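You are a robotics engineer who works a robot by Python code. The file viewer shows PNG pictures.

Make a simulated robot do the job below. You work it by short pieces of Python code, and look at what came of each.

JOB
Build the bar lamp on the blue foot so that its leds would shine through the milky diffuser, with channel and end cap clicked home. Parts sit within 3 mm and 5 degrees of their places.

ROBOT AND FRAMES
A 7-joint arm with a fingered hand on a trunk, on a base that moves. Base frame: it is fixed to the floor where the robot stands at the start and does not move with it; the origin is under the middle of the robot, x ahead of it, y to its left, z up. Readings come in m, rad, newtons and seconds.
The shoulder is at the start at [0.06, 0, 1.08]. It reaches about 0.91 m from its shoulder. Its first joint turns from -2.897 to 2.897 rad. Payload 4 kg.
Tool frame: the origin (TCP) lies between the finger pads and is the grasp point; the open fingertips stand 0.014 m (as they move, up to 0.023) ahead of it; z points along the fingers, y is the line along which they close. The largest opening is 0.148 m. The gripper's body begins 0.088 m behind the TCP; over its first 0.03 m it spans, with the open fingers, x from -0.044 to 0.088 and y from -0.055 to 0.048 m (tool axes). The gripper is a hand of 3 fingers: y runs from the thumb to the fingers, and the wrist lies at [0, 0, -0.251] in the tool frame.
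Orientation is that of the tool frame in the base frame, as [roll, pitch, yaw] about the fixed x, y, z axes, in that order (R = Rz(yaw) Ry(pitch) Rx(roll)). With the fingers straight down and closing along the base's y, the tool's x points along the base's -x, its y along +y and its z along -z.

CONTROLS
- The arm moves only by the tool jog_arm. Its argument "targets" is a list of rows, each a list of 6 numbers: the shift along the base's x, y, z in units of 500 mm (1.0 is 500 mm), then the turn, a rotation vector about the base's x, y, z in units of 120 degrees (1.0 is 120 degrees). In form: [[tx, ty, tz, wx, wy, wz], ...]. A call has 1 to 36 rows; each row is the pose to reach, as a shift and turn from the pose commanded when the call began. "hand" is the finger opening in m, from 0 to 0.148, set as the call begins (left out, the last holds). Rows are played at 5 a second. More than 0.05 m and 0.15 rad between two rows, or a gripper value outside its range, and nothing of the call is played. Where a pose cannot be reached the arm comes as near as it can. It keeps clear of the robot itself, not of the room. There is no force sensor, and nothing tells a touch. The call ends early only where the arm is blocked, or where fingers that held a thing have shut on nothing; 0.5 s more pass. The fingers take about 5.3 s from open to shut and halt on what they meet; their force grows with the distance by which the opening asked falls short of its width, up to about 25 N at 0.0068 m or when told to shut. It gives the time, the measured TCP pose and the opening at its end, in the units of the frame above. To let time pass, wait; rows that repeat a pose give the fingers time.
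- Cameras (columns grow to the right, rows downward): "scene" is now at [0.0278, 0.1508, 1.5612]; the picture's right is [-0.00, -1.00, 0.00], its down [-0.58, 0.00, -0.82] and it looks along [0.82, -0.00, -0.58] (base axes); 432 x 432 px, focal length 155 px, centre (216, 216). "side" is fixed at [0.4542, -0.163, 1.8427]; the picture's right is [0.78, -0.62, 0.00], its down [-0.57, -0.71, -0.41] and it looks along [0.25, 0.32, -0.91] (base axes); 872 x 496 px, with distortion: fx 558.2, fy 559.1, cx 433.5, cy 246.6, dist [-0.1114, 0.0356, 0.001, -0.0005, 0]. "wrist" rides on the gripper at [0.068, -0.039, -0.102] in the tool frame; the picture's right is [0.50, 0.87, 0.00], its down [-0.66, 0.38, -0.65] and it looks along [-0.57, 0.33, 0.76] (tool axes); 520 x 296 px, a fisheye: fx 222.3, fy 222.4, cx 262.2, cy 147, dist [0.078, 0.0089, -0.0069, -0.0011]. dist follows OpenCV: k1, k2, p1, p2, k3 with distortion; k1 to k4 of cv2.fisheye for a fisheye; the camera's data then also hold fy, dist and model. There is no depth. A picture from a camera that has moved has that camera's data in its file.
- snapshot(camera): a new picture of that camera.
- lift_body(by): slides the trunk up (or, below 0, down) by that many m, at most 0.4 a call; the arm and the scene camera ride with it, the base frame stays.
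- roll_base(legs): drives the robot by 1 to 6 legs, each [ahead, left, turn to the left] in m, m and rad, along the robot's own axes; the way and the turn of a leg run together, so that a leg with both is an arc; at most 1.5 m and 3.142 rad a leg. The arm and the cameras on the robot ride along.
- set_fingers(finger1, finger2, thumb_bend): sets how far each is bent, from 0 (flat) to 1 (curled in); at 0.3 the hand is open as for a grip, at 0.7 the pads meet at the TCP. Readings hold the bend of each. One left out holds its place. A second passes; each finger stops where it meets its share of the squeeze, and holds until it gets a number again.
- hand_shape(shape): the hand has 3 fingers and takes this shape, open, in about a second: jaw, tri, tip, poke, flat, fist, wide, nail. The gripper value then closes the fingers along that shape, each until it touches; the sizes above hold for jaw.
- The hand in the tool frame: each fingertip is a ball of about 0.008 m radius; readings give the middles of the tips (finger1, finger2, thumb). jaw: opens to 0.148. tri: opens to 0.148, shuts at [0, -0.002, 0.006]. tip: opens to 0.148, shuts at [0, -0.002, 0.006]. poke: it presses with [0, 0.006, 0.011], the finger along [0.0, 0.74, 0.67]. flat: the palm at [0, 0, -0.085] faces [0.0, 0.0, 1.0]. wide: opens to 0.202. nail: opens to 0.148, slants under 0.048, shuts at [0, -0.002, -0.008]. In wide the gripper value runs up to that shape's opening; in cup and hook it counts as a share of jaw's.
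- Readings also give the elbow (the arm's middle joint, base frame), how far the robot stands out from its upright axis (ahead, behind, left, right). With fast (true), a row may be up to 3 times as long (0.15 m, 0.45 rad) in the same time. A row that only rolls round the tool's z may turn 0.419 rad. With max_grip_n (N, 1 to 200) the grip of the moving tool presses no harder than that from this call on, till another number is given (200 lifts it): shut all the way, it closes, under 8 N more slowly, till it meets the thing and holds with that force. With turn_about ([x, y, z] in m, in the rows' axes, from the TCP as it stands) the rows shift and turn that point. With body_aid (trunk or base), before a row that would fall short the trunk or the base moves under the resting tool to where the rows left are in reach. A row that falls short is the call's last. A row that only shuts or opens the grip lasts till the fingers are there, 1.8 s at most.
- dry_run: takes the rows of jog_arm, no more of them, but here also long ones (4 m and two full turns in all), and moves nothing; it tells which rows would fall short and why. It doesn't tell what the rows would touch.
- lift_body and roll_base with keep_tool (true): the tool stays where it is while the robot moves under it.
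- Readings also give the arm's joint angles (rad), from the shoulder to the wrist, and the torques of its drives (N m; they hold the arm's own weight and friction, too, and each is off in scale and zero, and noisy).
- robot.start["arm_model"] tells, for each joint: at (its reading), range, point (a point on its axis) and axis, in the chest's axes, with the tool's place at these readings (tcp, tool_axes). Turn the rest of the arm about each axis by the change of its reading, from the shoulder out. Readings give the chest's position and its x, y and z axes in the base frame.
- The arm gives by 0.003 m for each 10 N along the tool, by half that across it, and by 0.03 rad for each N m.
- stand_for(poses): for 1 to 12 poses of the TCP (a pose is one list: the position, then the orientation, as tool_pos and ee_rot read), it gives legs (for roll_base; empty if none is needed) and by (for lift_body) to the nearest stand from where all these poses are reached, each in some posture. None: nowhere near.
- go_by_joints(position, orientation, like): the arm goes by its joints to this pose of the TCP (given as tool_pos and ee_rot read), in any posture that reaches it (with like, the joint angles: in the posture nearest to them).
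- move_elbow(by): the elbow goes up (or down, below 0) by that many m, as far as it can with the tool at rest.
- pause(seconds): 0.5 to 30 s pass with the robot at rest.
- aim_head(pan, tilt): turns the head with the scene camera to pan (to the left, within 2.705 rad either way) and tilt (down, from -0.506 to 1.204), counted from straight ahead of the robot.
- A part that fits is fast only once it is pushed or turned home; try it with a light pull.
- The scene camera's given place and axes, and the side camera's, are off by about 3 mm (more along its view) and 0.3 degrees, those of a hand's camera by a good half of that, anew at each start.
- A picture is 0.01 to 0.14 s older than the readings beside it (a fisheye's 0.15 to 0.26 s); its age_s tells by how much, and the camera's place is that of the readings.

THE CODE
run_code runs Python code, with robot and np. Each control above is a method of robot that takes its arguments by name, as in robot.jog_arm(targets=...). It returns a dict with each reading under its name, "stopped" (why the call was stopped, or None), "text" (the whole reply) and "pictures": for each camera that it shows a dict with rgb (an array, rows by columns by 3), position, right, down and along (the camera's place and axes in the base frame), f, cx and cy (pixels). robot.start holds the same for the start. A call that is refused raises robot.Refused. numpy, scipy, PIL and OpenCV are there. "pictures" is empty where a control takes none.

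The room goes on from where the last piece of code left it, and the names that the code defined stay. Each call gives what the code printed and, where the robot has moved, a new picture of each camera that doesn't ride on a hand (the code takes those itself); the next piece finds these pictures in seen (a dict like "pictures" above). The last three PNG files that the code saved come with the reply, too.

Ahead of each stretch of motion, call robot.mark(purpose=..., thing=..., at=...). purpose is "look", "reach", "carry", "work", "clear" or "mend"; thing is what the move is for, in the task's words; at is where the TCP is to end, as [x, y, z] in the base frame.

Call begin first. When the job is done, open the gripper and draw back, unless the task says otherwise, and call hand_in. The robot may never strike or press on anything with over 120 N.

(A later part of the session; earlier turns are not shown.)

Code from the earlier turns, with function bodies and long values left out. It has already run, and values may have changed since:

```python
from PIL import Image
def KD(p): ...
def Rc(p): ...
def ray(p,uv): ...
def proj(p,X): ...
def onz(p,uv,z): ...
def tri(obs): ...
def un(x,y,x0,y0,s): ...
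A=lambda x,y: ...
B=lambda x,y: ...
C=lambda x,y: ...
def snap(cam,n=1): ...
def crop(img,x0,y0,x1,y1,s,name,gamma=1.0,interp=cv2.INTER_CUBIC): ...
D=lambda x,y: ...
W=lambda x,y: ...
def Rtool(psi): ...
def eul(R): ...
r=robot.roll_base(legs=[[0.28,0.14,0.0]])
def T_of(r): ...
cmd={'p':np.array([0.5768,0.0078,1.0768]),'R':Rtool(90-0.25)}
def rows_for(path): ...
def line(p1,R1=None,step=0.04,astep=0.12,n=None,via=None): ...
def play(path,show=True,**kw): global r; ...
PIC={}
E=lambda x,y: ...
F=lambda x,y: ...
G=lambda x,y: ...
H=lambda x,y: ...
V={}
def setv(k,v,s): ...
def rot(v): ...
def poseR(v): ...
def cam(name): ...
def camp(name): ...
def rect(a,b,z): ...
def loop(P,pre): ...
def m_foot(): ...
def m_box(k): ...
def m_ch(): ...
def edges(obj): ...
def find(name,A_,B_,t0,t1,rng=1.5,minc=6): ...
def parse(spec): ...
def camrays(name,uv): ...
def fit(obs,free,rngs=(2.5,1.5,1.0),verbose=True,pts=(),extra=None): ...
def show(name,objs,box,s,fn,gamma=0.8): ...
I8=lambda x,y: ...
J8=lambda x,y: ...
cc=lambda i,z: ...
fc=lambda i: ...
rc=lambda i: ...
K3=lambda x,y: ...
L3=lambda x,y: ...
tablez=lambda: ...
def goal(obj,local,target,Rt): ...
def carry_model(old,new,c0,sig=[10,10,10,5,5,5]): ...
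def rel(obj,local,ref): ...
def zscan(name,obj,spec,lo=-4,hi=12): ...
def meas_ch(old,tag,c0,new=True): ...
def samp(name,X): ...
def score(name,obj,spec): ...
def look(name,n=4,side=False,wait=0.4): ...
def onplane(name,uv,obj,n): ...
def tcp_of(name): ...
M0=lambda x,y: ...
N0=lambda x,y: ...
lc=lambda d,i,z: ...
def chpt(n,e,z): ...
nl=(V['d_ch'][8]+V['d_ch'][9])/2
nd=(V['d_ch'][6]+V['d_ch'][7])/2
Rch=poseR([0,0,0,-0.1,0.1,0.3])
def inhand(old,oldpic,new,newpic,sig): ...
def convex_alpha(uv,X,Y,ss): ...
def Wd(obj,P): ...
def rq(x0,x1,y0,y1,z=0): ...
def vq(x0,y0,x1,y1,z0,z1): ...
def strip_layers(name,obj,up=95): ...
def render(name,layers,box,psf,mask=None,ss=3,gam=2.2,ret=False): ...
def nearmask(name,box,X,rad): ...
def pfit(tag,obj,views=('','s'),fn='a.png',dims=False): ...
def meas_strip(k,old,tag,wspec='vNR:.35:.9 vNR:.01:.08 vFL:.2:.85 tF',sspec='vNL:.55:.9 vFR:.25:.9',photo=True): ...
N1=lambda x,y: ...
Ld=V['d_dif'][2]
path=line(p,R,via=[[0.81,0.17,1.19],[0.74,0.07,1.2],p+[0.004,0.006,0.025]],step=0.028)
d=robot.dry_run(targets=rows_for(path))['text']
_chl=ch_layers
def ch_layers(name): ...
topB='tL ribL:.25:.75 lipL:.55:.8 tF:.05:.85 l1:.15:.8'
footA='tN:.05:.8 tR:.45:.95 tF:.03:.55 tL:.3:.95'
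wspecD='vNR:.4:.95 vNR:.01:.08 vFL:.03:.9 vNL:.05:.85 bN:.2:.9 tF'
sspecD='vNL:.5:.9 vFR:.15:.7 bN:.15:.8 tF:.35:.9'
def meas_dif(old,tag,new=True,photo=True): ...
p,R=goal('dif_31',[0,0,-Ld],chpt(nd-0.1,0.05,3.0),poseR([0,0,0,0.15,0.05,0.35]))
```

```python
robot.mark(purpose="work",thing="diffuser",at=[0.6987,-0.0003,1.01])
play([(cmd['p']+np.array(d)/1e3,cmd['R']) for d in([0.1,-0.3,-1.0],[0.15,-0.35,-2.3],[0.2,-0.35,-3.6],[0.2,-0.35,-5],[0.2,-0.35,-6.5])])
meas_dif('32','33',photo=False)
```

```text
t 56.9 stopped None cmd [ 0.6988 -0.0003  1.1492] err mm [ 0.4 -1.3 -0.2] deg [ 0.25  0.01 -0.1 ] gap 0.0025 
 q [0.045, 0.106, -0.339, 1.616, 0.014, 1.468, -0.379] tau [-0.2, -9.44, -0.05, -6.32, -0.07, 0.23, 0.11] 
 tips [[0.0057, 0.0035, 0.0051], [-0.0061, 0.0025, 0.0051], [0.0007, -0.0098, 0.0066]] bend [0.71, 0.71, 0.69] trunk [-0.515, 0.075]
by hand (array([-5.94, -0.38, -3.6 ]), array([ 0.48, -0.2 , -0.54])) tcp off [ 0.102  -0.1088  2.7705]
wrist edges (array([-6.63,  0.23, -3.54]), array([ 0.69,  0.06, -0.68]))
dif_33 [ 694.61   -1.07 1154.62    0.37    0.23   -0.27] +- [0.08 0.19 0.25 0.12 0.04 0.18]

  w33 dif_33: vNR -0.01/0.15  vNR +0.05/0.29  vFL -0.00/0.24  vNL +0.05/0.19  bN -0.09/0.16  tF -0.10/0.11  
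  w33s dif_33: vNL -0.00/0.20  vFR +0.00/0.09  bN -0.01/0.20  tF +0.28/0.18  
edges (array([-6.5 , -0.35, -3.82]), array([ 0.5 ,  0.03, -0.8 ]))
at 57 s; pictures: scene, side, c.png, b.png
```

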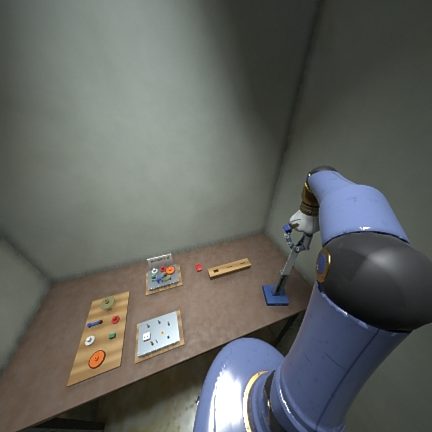

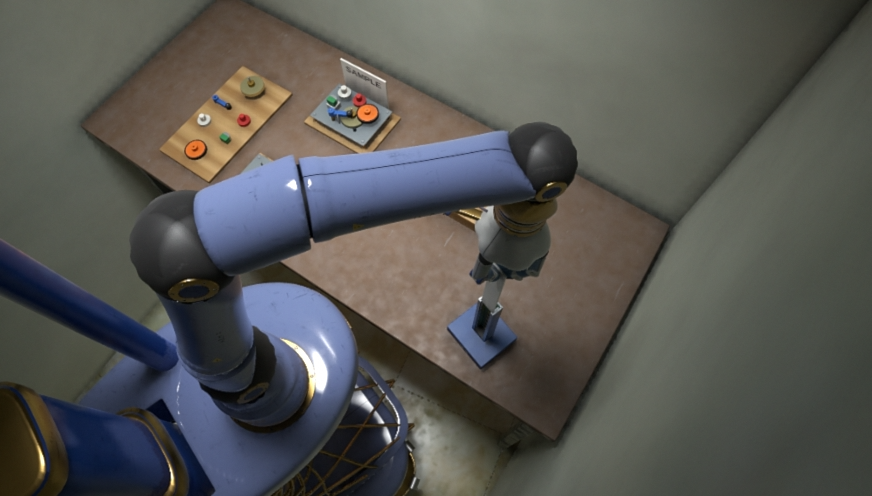

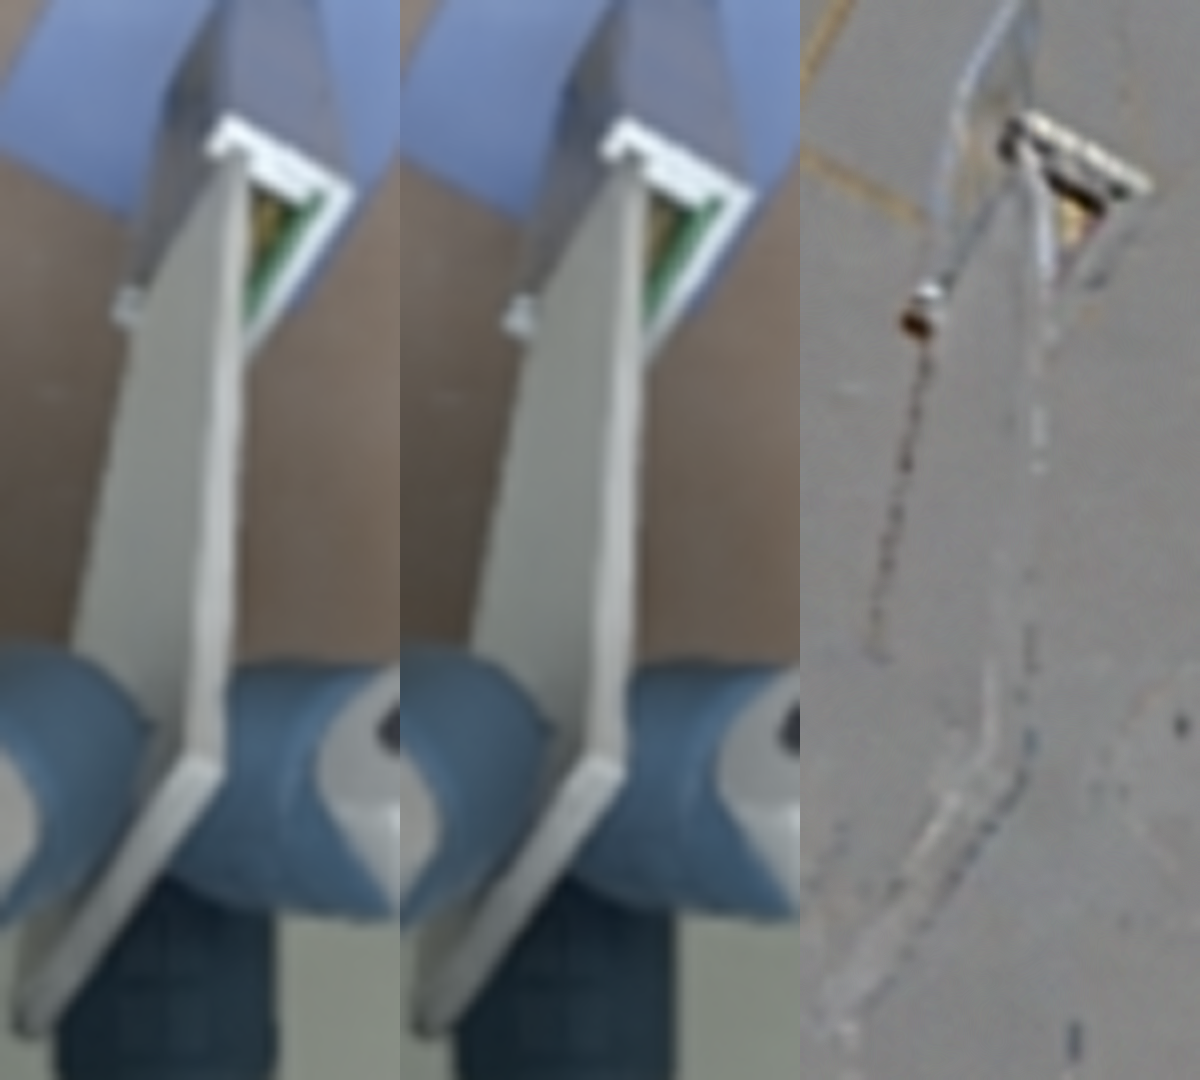

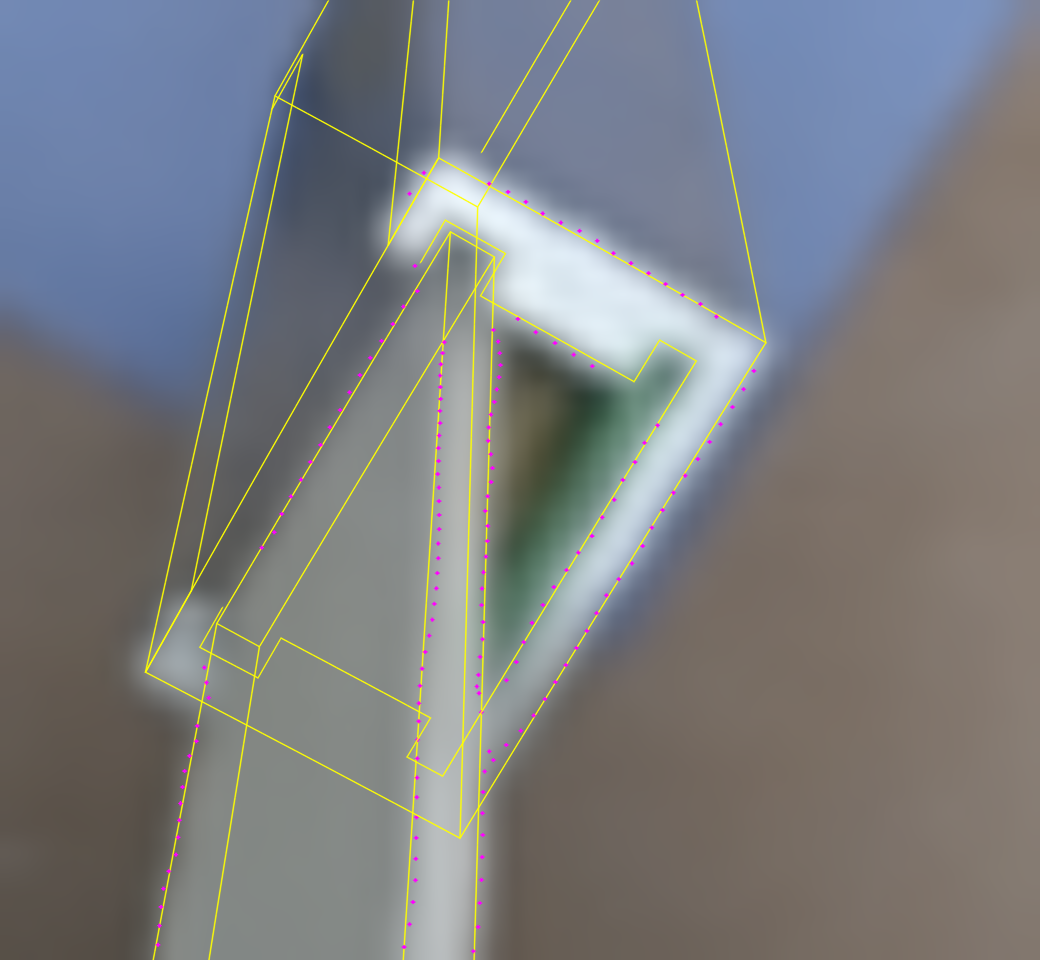

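```python
p0,R0=cmd['p'].copy(),cmd['R'].copy()
def at(dz):
    f=min(1,dz/25); return (p0+np.array([-0.3*f,1.3*f,-dz])/1e3,rot(np.array([-0.35,0,0.35])*f)@R0)
play([at(d) for d in(2,5,9)])
ok=abs(r['joint torques'][3]+6.2)<0.8 and r['tool_pos'][2]-cmd['p'][2]<0.0022
if ok:
    Dz=(p0[2]-1.0095)*1e3
    play([at(d) for d in list(np.linspace(16,Dz-5,11))+[Dz]])
w=look('w34',6,side=True); crop(w['avg'],180,10,340,190,6,'a.png',0.8);
```

```text
t 58.0 stopped None cmd [0.6987 0.0002 1.1402] err mm [-0.9 -0.3 -1.1] deg [ 0.37  0.01 -0.23] gap 0.0025 
 q [0.045, 0.105, -0.337, 1.646, 0.014, 1.44, -0.379] tau [0.0, -9.28, -0.14, -6.26, -0.07, 0.12, 0.07] 
 tips [[0.0057, 0.0035, 0.0051], [-0.0061, 0.0025, 0.0051], [0.0007, -0.0098, 0.0066]] bend [0.71, 0.71, 0.69] trunk [-0.515, 0.075]
t 60.7 stopped None cmd [0.6985 0.001  1.0095] err mm [-0.2  1.2 -0.8] deg [0.08 0.02 0.12] gap 0.0036 
 q [0.058, 0.206, -0.321, 1.941, 0.04, 1.047, -0.396] tau [-0.36, -10.21, 0.01, -5.35, 0.1, 0.14, 0.06] 
 tips [[0.0057, 0.0035, 0.0051], [-0.0061, 0.0025, 0.0051], [0.0007, -0.0098, 0.0066]] bend [0.71, 0.71, 0.68] trunk [-0.515, 0.075]
at 61 s; pictures: scene, side, a.png
```

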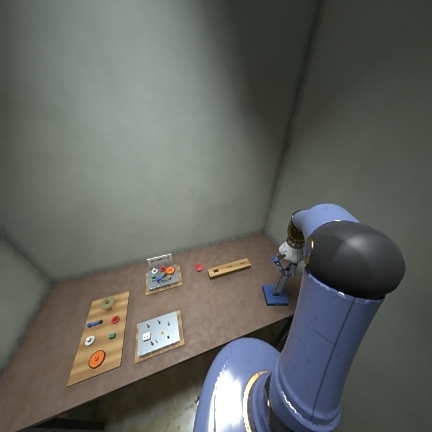

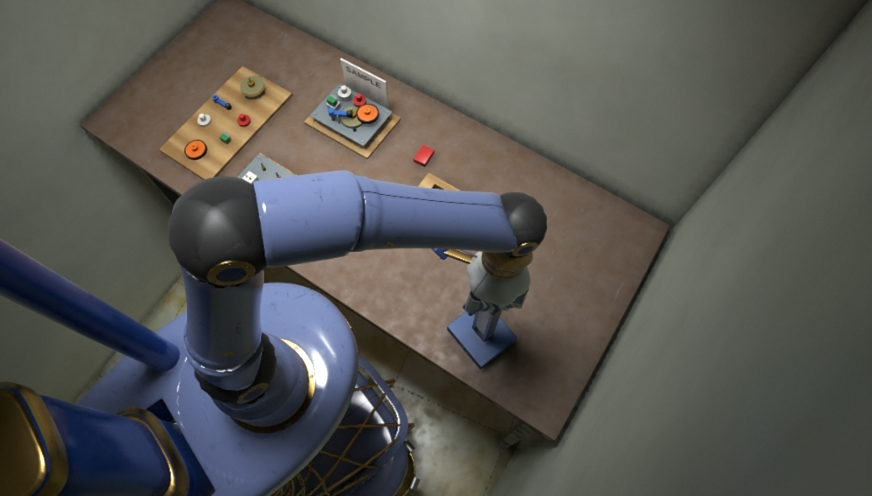

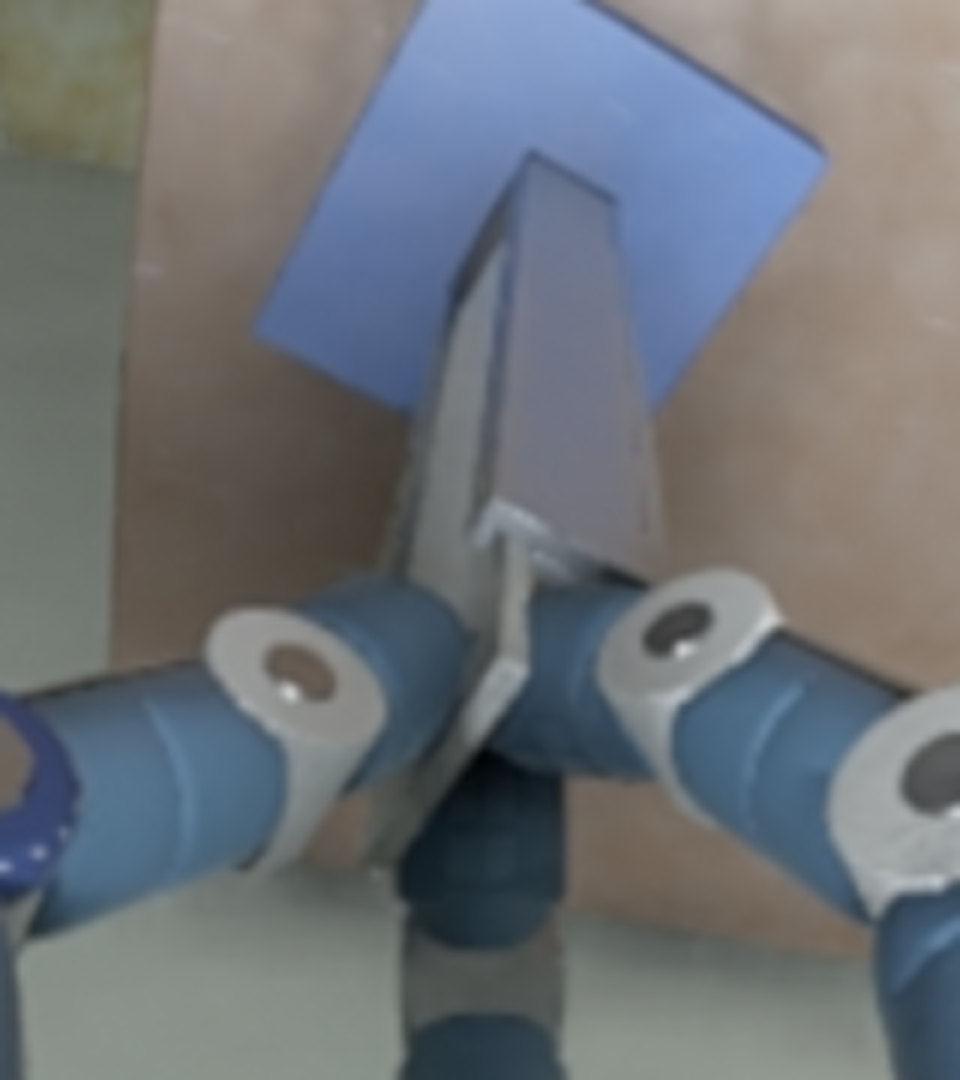

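```python
robot.mark(purpose="clear",thing="diffuser",at=[float(v) for v in cmd['p']])
play(line(cmd['p'],n=1),hand=0.03)
w=look('w35',6,side=True,wait=0.5); crop(w['avg'],200,10,330,170,7,'a.png',0.8);
s=camp('w30s'); print(onz(s,[(400,119),(367,156),(305,121)],803)); print(onz(s,[(386,82),(386,106)],880),onz(s,[(389,108)],803))
crop(PIC['w30s']['avg'],340,70,460,200,8,'b.png',0.8); crop(PIC['w30s']['avg'],408,140,440,172,28,'c.png',0.7);
```

```text
t 62.4 stopped None cmd [0.6985 0.001  1.0095] err mm [-0.2  0.6  1.2] deg [ 0.02 -0.04  0.12] gap 0.032 
 q [0.056, 0.202, -0.321, 1.941, 0.038, 1.047, -0.394] tau [-0.29, -9.28, -0.28, -5.32, -0.16, -0.02, 0.13] 
 tips [[0.0211, 0.0131, 0.0053], [-0.0186, 0.0114, 0.0056], [-0.0001, -0.0232, 0.0048]] bend [0.61, 0.63, 0.61] trunk [-0.515, 0.075]
[[881.0338 497.3061 803.    ]
 [763.6345 462.7633 803.    ]
 [707.6005 630.5202 803.    ]]
[[885.9715 548.345  880.    ]
 [846.8828 495.032  880.    ]] [[879.9839 538.3259 803.    ]]
at 62 s; pictures: scene, side, a.png, b.png, c.png
```

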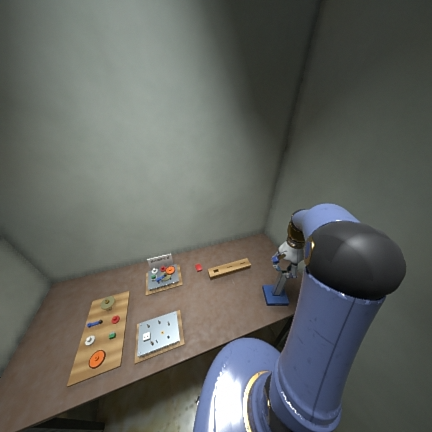

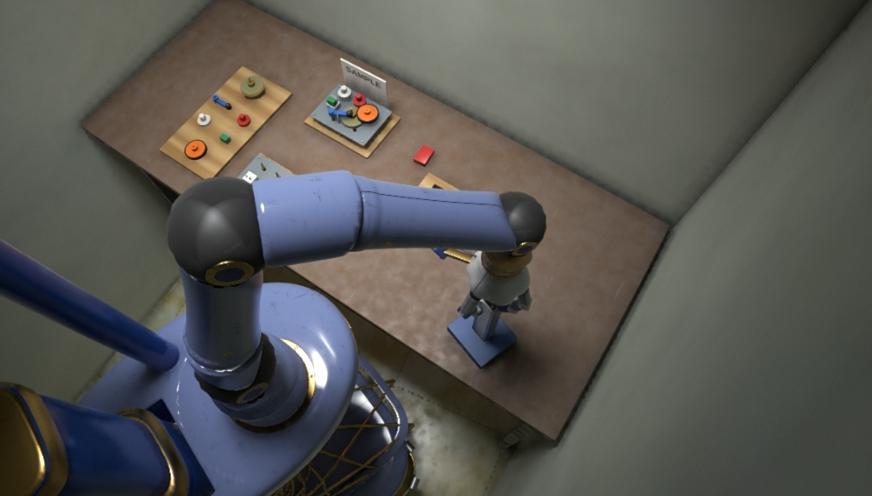

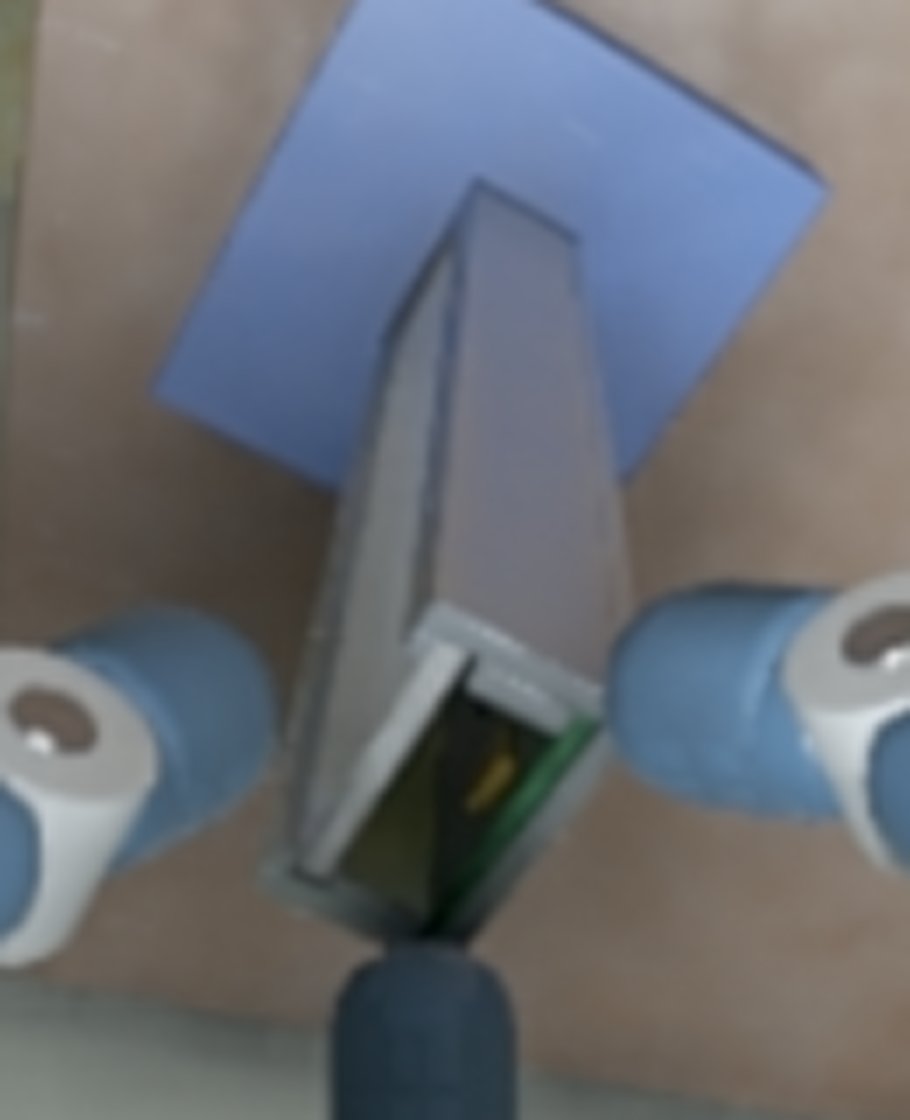

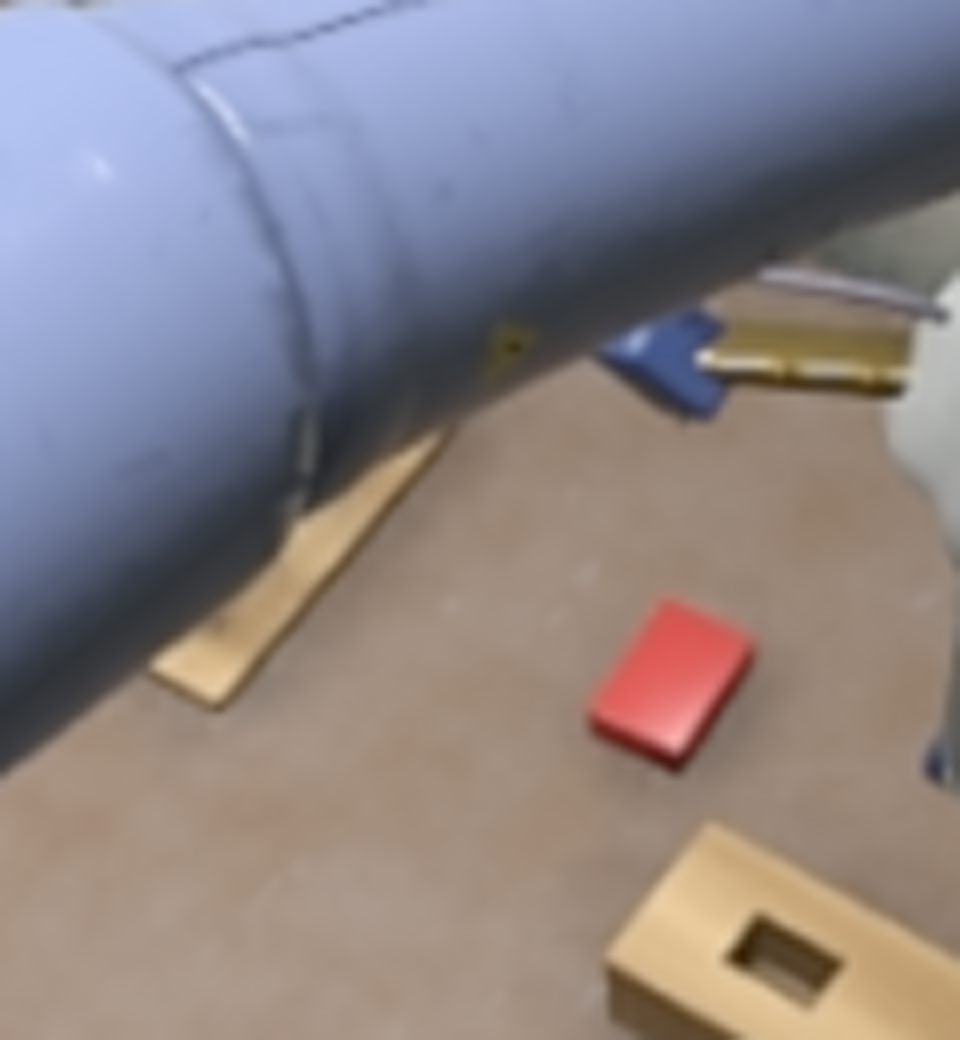

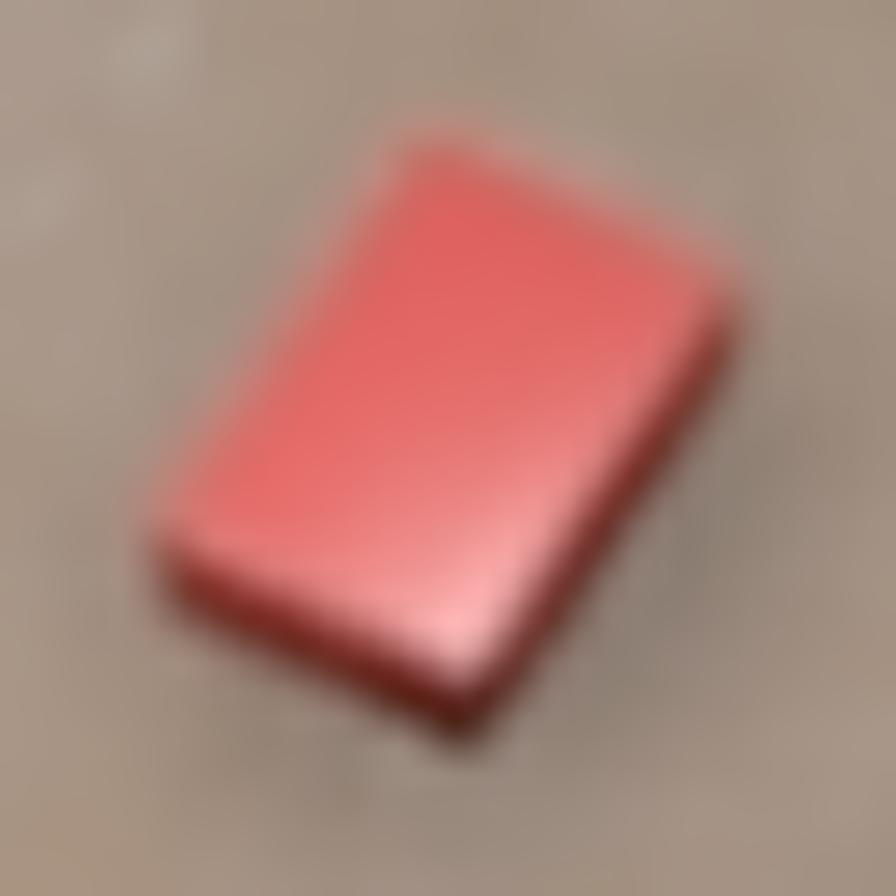

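```python
robot.mark(purpose="reach",thing="end cap",at=[0.860,0.392,0.814])
path=line([0.8605,0.3915,0.845],Rtool(112),via=[[0.70,0.01,1.06],[0.85,0.37,1.0],[0.8605,0.3915,0.92]],step=0.04,astep=0.135)
d=robot.dry_run(targets=rows_for(path))['text']; print(d)
if d.startswith('every'):
    play(path,hand=0.066)
    w=look('w36',8,side=True); crop(w['avg'],0,0,520,296,3,'a.png',0.8); crop(PIC['w36s']['avg'],455,285,525,355,14,'c.png',0.8); crop(w['avg'],205,70,305,150,11,'b.png',0.8);
```

```text
every row is in reach
fingertips at the last pose, as now bent (base frame): [[0.836, 0.396, 0.839], [0.873, 0.409, 0.84], [0.869, 0.37, 0.84]]
t 66.2 stopped None cmd [0.8605 0.3915 0.845 ] err mm [-2.   0.9  0.9] deg [0.03 0.01 0.09] gap 0.0654 
 q [-0.344, 0.937, 0.199, 1.253, -0.195, 0.969, -1.388] tau [-0.3, -18.54, 1.0, -5.67, -0.02, 0.17, 0.11] 
 tips [[0.0351, 0.0199, 0.0059], [-0.036, 0.0204, 0.0065], [-0.0003, -0.0415, 0.006]] bend [0.52, 0.52, 0.52] trunk [-0.515, 0.075]
at 66 s; pictures: scene, side, a.png, c.png, b.png
```

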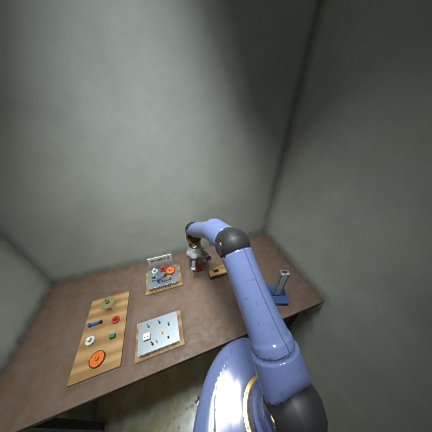

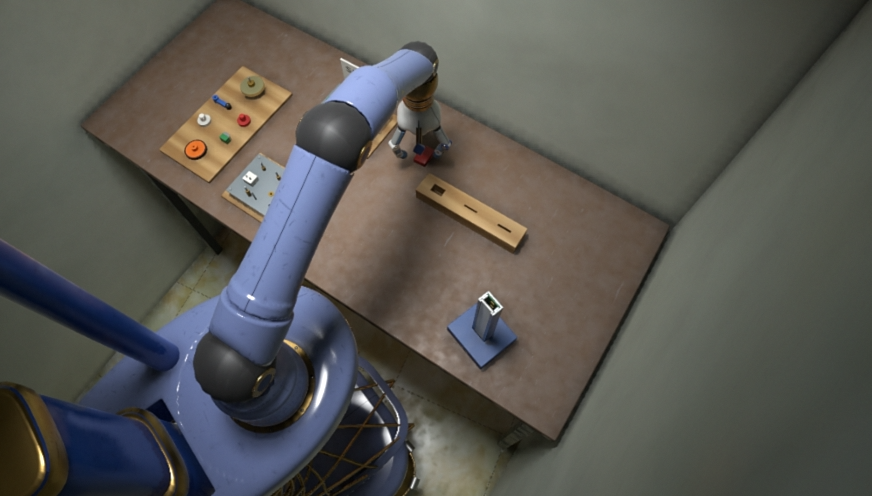

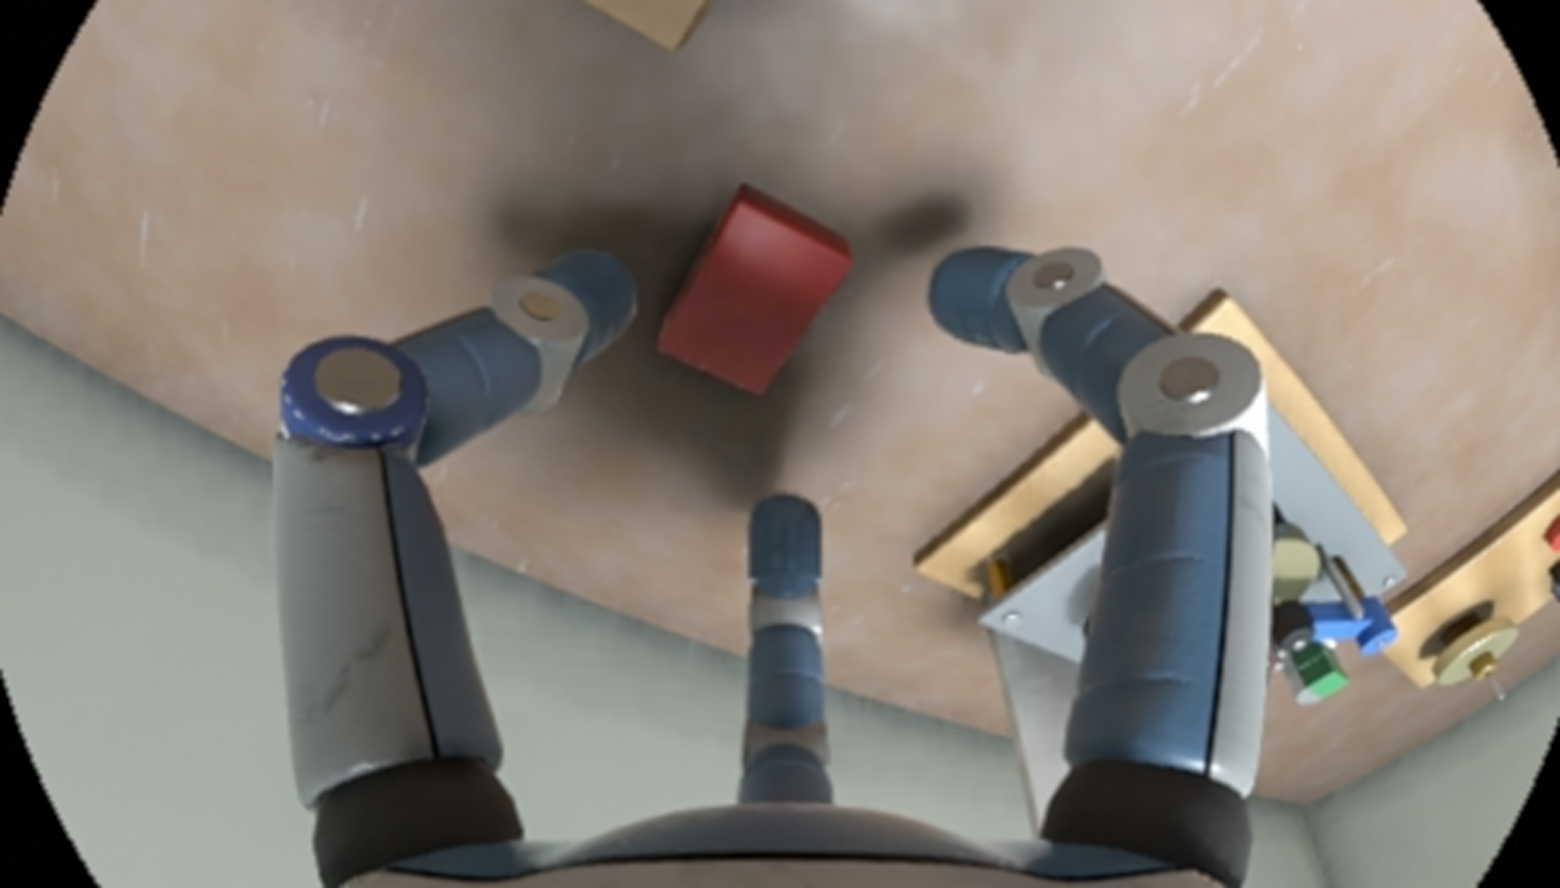

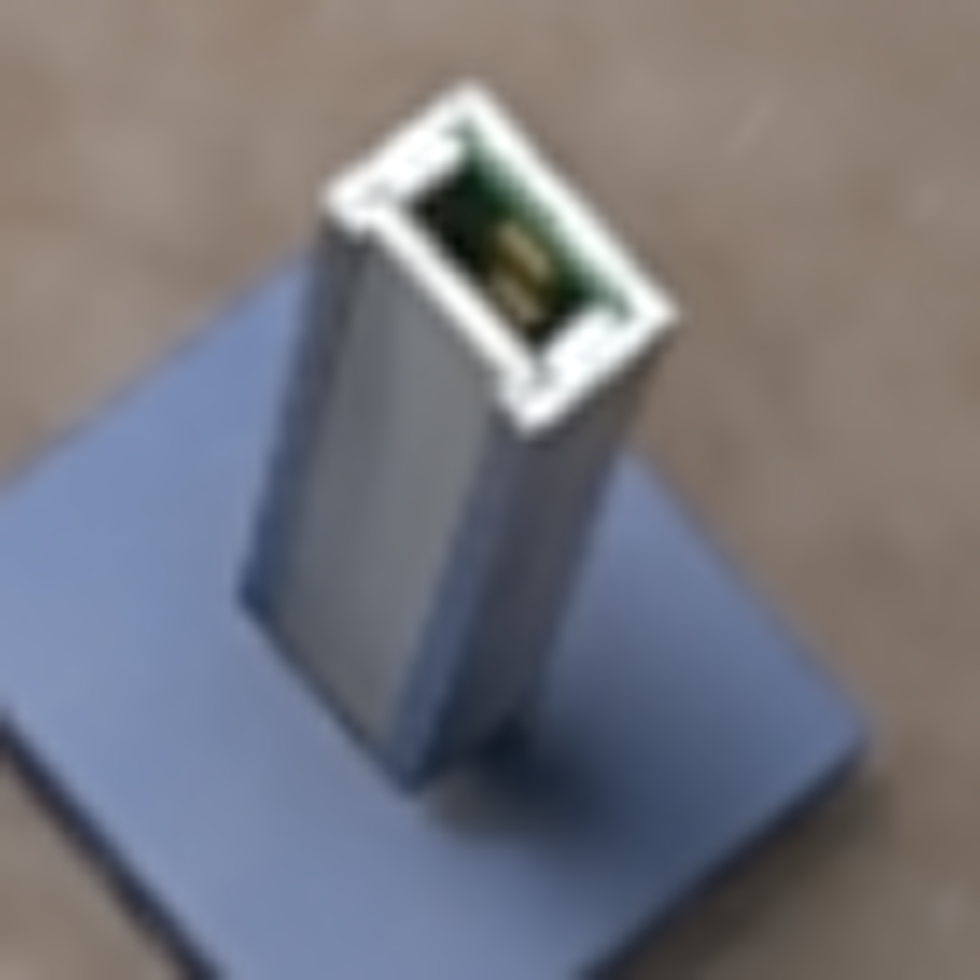

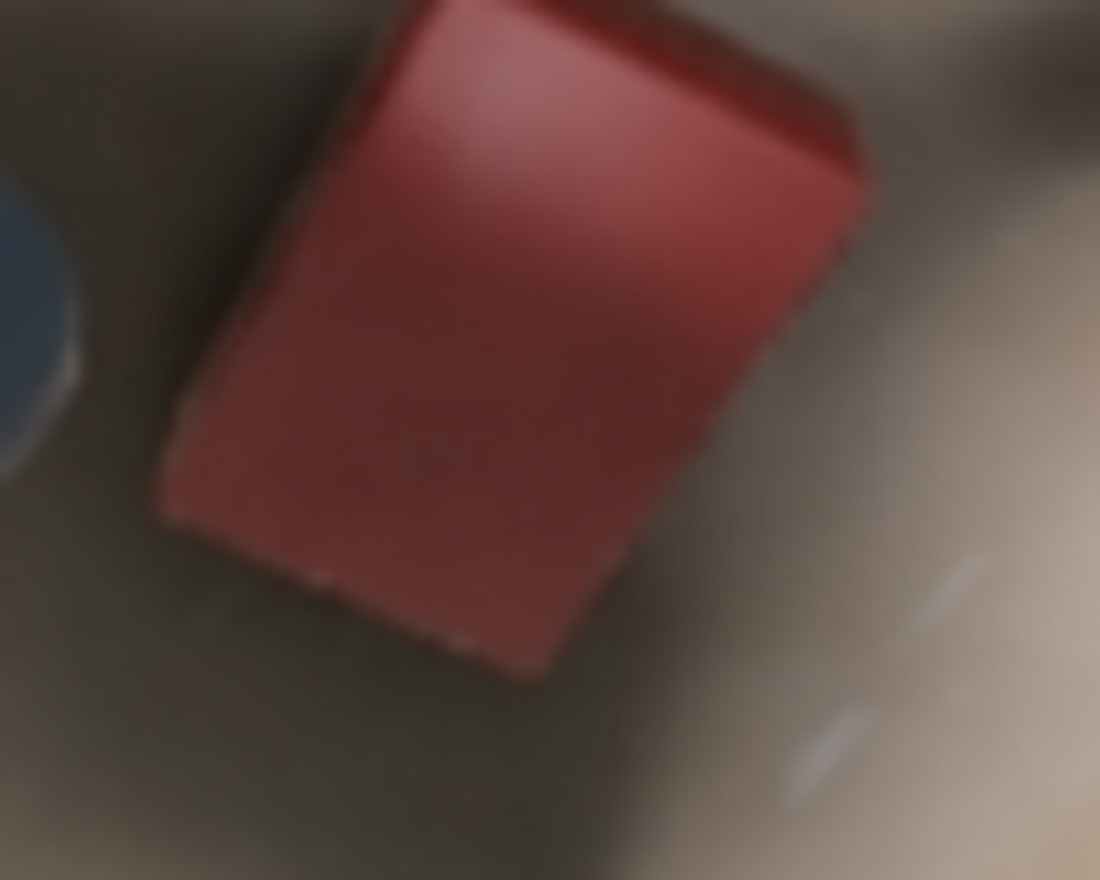

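```python
setv('d_cap',[14.3,21.6,11.5],[1,1,3]); setv('cap_0',[862.4,386.4,809.4,0,0,112.2],[5,5,5,.001,.001,5])
tz=V['foot'][2]-V['d_foot'][2]; print('table',tz)
Q=lambda x,y:un(x,y,205,70,11); cam('w36')
fit([],['c_w36'],rngs=(1,),pts=[('w36','cap_0',lc('d_cap',0,0),Q(874,185)),('w36','cap_0',lc('d_cap',1,0),Q(538,685)),('w36','cap_0',lc('d_cap',2,0),Q(160,518)),('w36','rack',rc(0),un(676,50,0,0,3))])
cam('w5'); fit([('w5','rack','tN:.03:.97 bN:.03:.3 bN:.75:.97 tL tR')],['c_w5'],rngs=(2,1))
OC=[('w36','cap_0','tF tR tL bL bN:.55:.9'),('w36','rack','tL:.05:.5 tF:.01:.06'),('w30s','cap_0','tF tR tL tN bL bN'),('w2','cap_0','tR tN tL:.15:.6 bL:.15:.6'),('w1','cap_0','tR tF tL bL'),('w5','cap_0','tL bL tN:.5:.9 tF:.1:.6'),('w5','rack','tN:.03:.97 bN:.03:.3 bN:.75:.97 tL tR')]
fit(OC,['cap_0','d_cap','c_w36','c_w5'],rngs=(1.2,0.9),verbose=2)
print('tcp off',tcp_of('w36')-cmd['p']*1e3, 'cap bottom',V['cap_0'][2]-V['d_cap'][2])
show('w36',[('cap_0',''),('rack','tL tF')],(190,0,305,140),8,'a.png',0.7); crop(PIC['w36']['avg'],210,52,295,137,12,'b.png',0.55);
```

```text
table 797.8682678672877
c_w36 [ 0.29 -0.35  1.28  0.12  0.16 -0.04] +- [0.34 0.42 0.45 0.14 0.12 0.13]
c_w5 [ 0.59 -0.5   0.3   0.1   0.08  0.07] +- [0.58 0.5  0.4  0.11 0.1  0.07]
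cap_0 [862.61 386.46 808.87  -0.     0.   111.99] +- [0.21 0.25 0.41 0.   0.   0.28]
d_cap [14.41 21.5  12.56] +- [0.07 0.1  0.23]
c_w36 [ 0.72 -1.02  2.26  0.02  0.1  -0.07] +- [0.37 0.4  0.45 0.13 0.13 0.13]
c_w5 [ 0.97 -0.54  0.67  0.12 -0.01  0.04] +- [0.47 0.5  0.27 0.1  0.08 0.05]

  w36 cap_0: tF -0.01/0.29  tR -0.05/0.14  tL +0.18/0.17  bL -0.15/0.09  bN -0.16/0.39  
  w36 rack: tF +0.03/0.06  
  w30s cap_0: tF +0.16/0.08  tR +0.16/0.05  tL -0.31/0.10  tN -0.08/0.04  bL +0.09/0.06  bN -0.13/0.06  
  w2 cap_0: tR +0.02/0.12  tN +0.25/0.12  tL -0.16/0.07  bL +0.39/0.04  
  w1 cap_0: tR +0.10/0.16  tF -0.01/0.10  tL -0.36/0.19  bL +0.27/0.16  
  w5 cap_0: tL -0.05/0.22  bL -0.00/0.08  tN +0.05/0.08  tF -0.05/0.09  
  w5 rack: tN -0.04/0.12  bN +0.00/0.12  bN +0.04/0.08  tL +0.09/0.11  tR -0.01/0.18  
tcp off [-0.5996  2.7395 -2.1776] cap bottom 796.3085760452158
at 66 s; pictures: a.png, b.png
```

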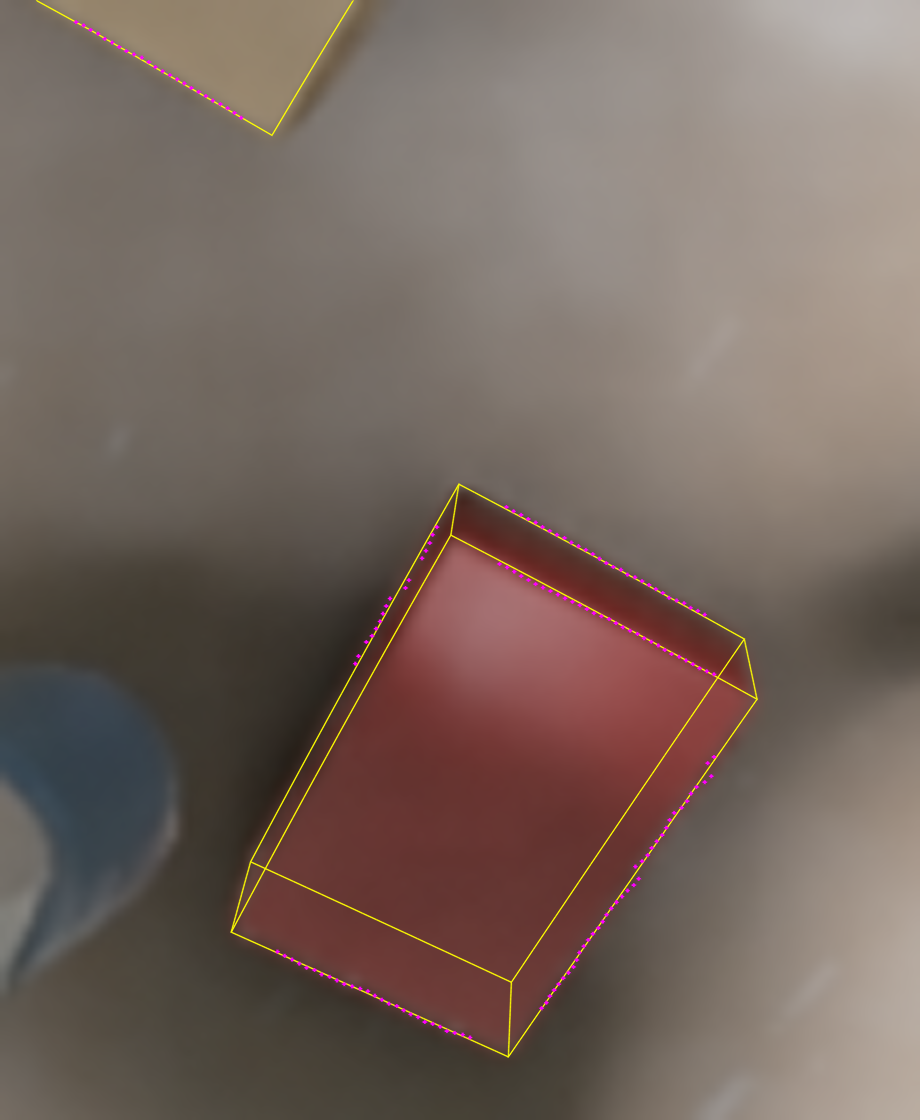

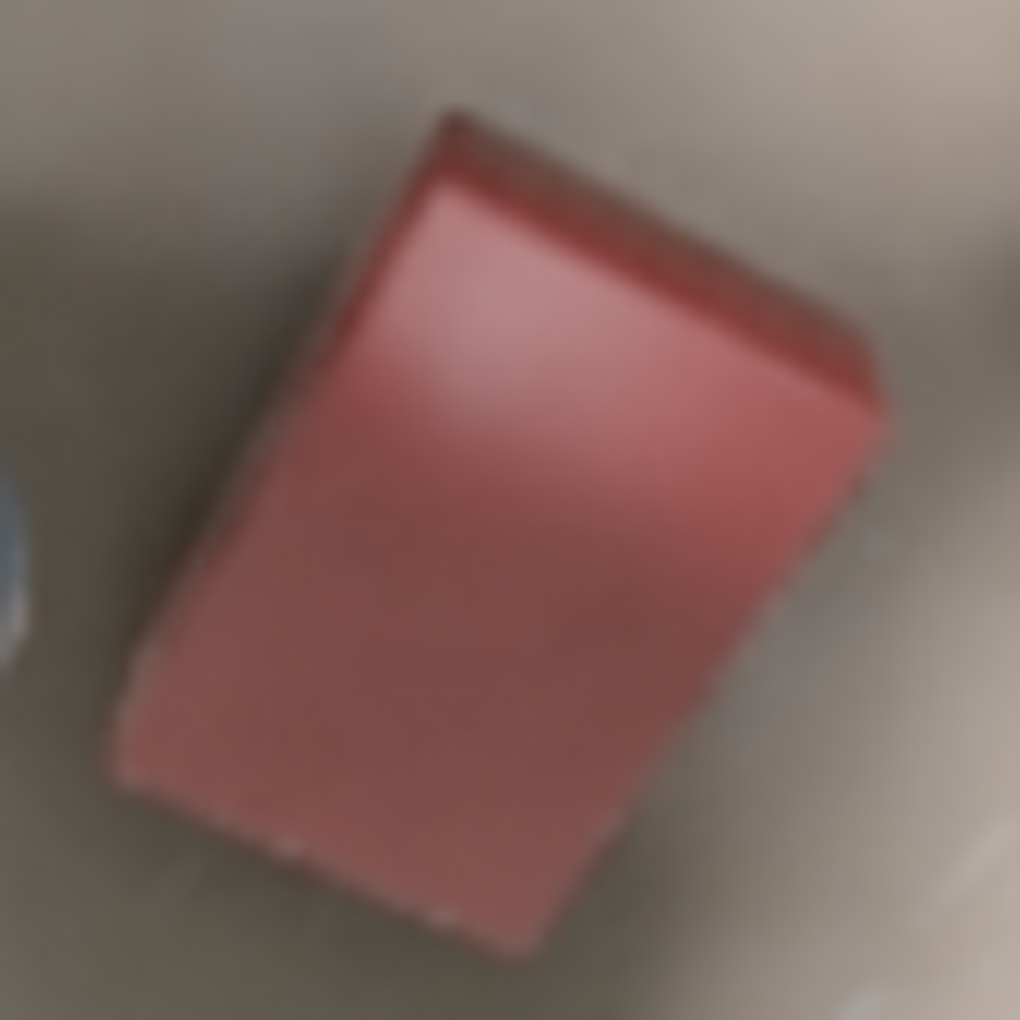

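```python
g=Wd('cap_0',[6.3,0,0]); tgt=np.array([g[0]+0.8,g[1]-2.2,813.0])/1e3; print(tgt)
play(line(tgt,Rtool(112),step=0.010),hand=0.054)
w=look('w37',6); crop(w['avg'],185,70,335,200,7,'a.png',0.7)
fit([('w37','cap_0','tF tR tL bL')],['c_w37'],rngs=(4,2,1),verbose=2); t_=tcp_of('w37'); print(t_-cmd['p']*1e3, poseR(V['cap_0']).T@(t_-V['cap_0'][:3]))
show('w37',[('cap_0','')],(185,70,335,200),7,'b.png',0.7)
```

```text
[0.8611 0.3901 0.813 ]
t 67.4 stopped None cmd [0.8611 0.3901 0.813 ] err mm [-0.8 -0.2  0.9] deg [ 0.08  0.03 -0.02] gap 0.0532 
 q [-0.344, 0.993, 0.194, 1.25, -0.202, 0.918, -1.384] tau [0.52, -17.14, 1.02, -4.81, -0.17, 0.19, 0.05] 
 tips [[0.03, 0.0182, 0.0057], [-0.0303, 0.0167, 0.0062], [0.0007, -0.0348, 0.0061]] bend [0.56, 0.56, 0.56] trunk [-0.515, 0.075]
c_w37 [ 2.03  0.55  1.03 -0.14  0.05  0.05] +- [0.34 0.33 0.28 0.13 0.14 0.13]

  w37 cap_0: tF +0.06/0.41  tR +0.00/0.24  tL +0.27/0.32  bL -0.14/0.09  
[-0.9416  2.632   2.2825] [ 6.7536 -0.0305  6.4149]
at 67 s; pictures: scene, side, a.png, b.png
```

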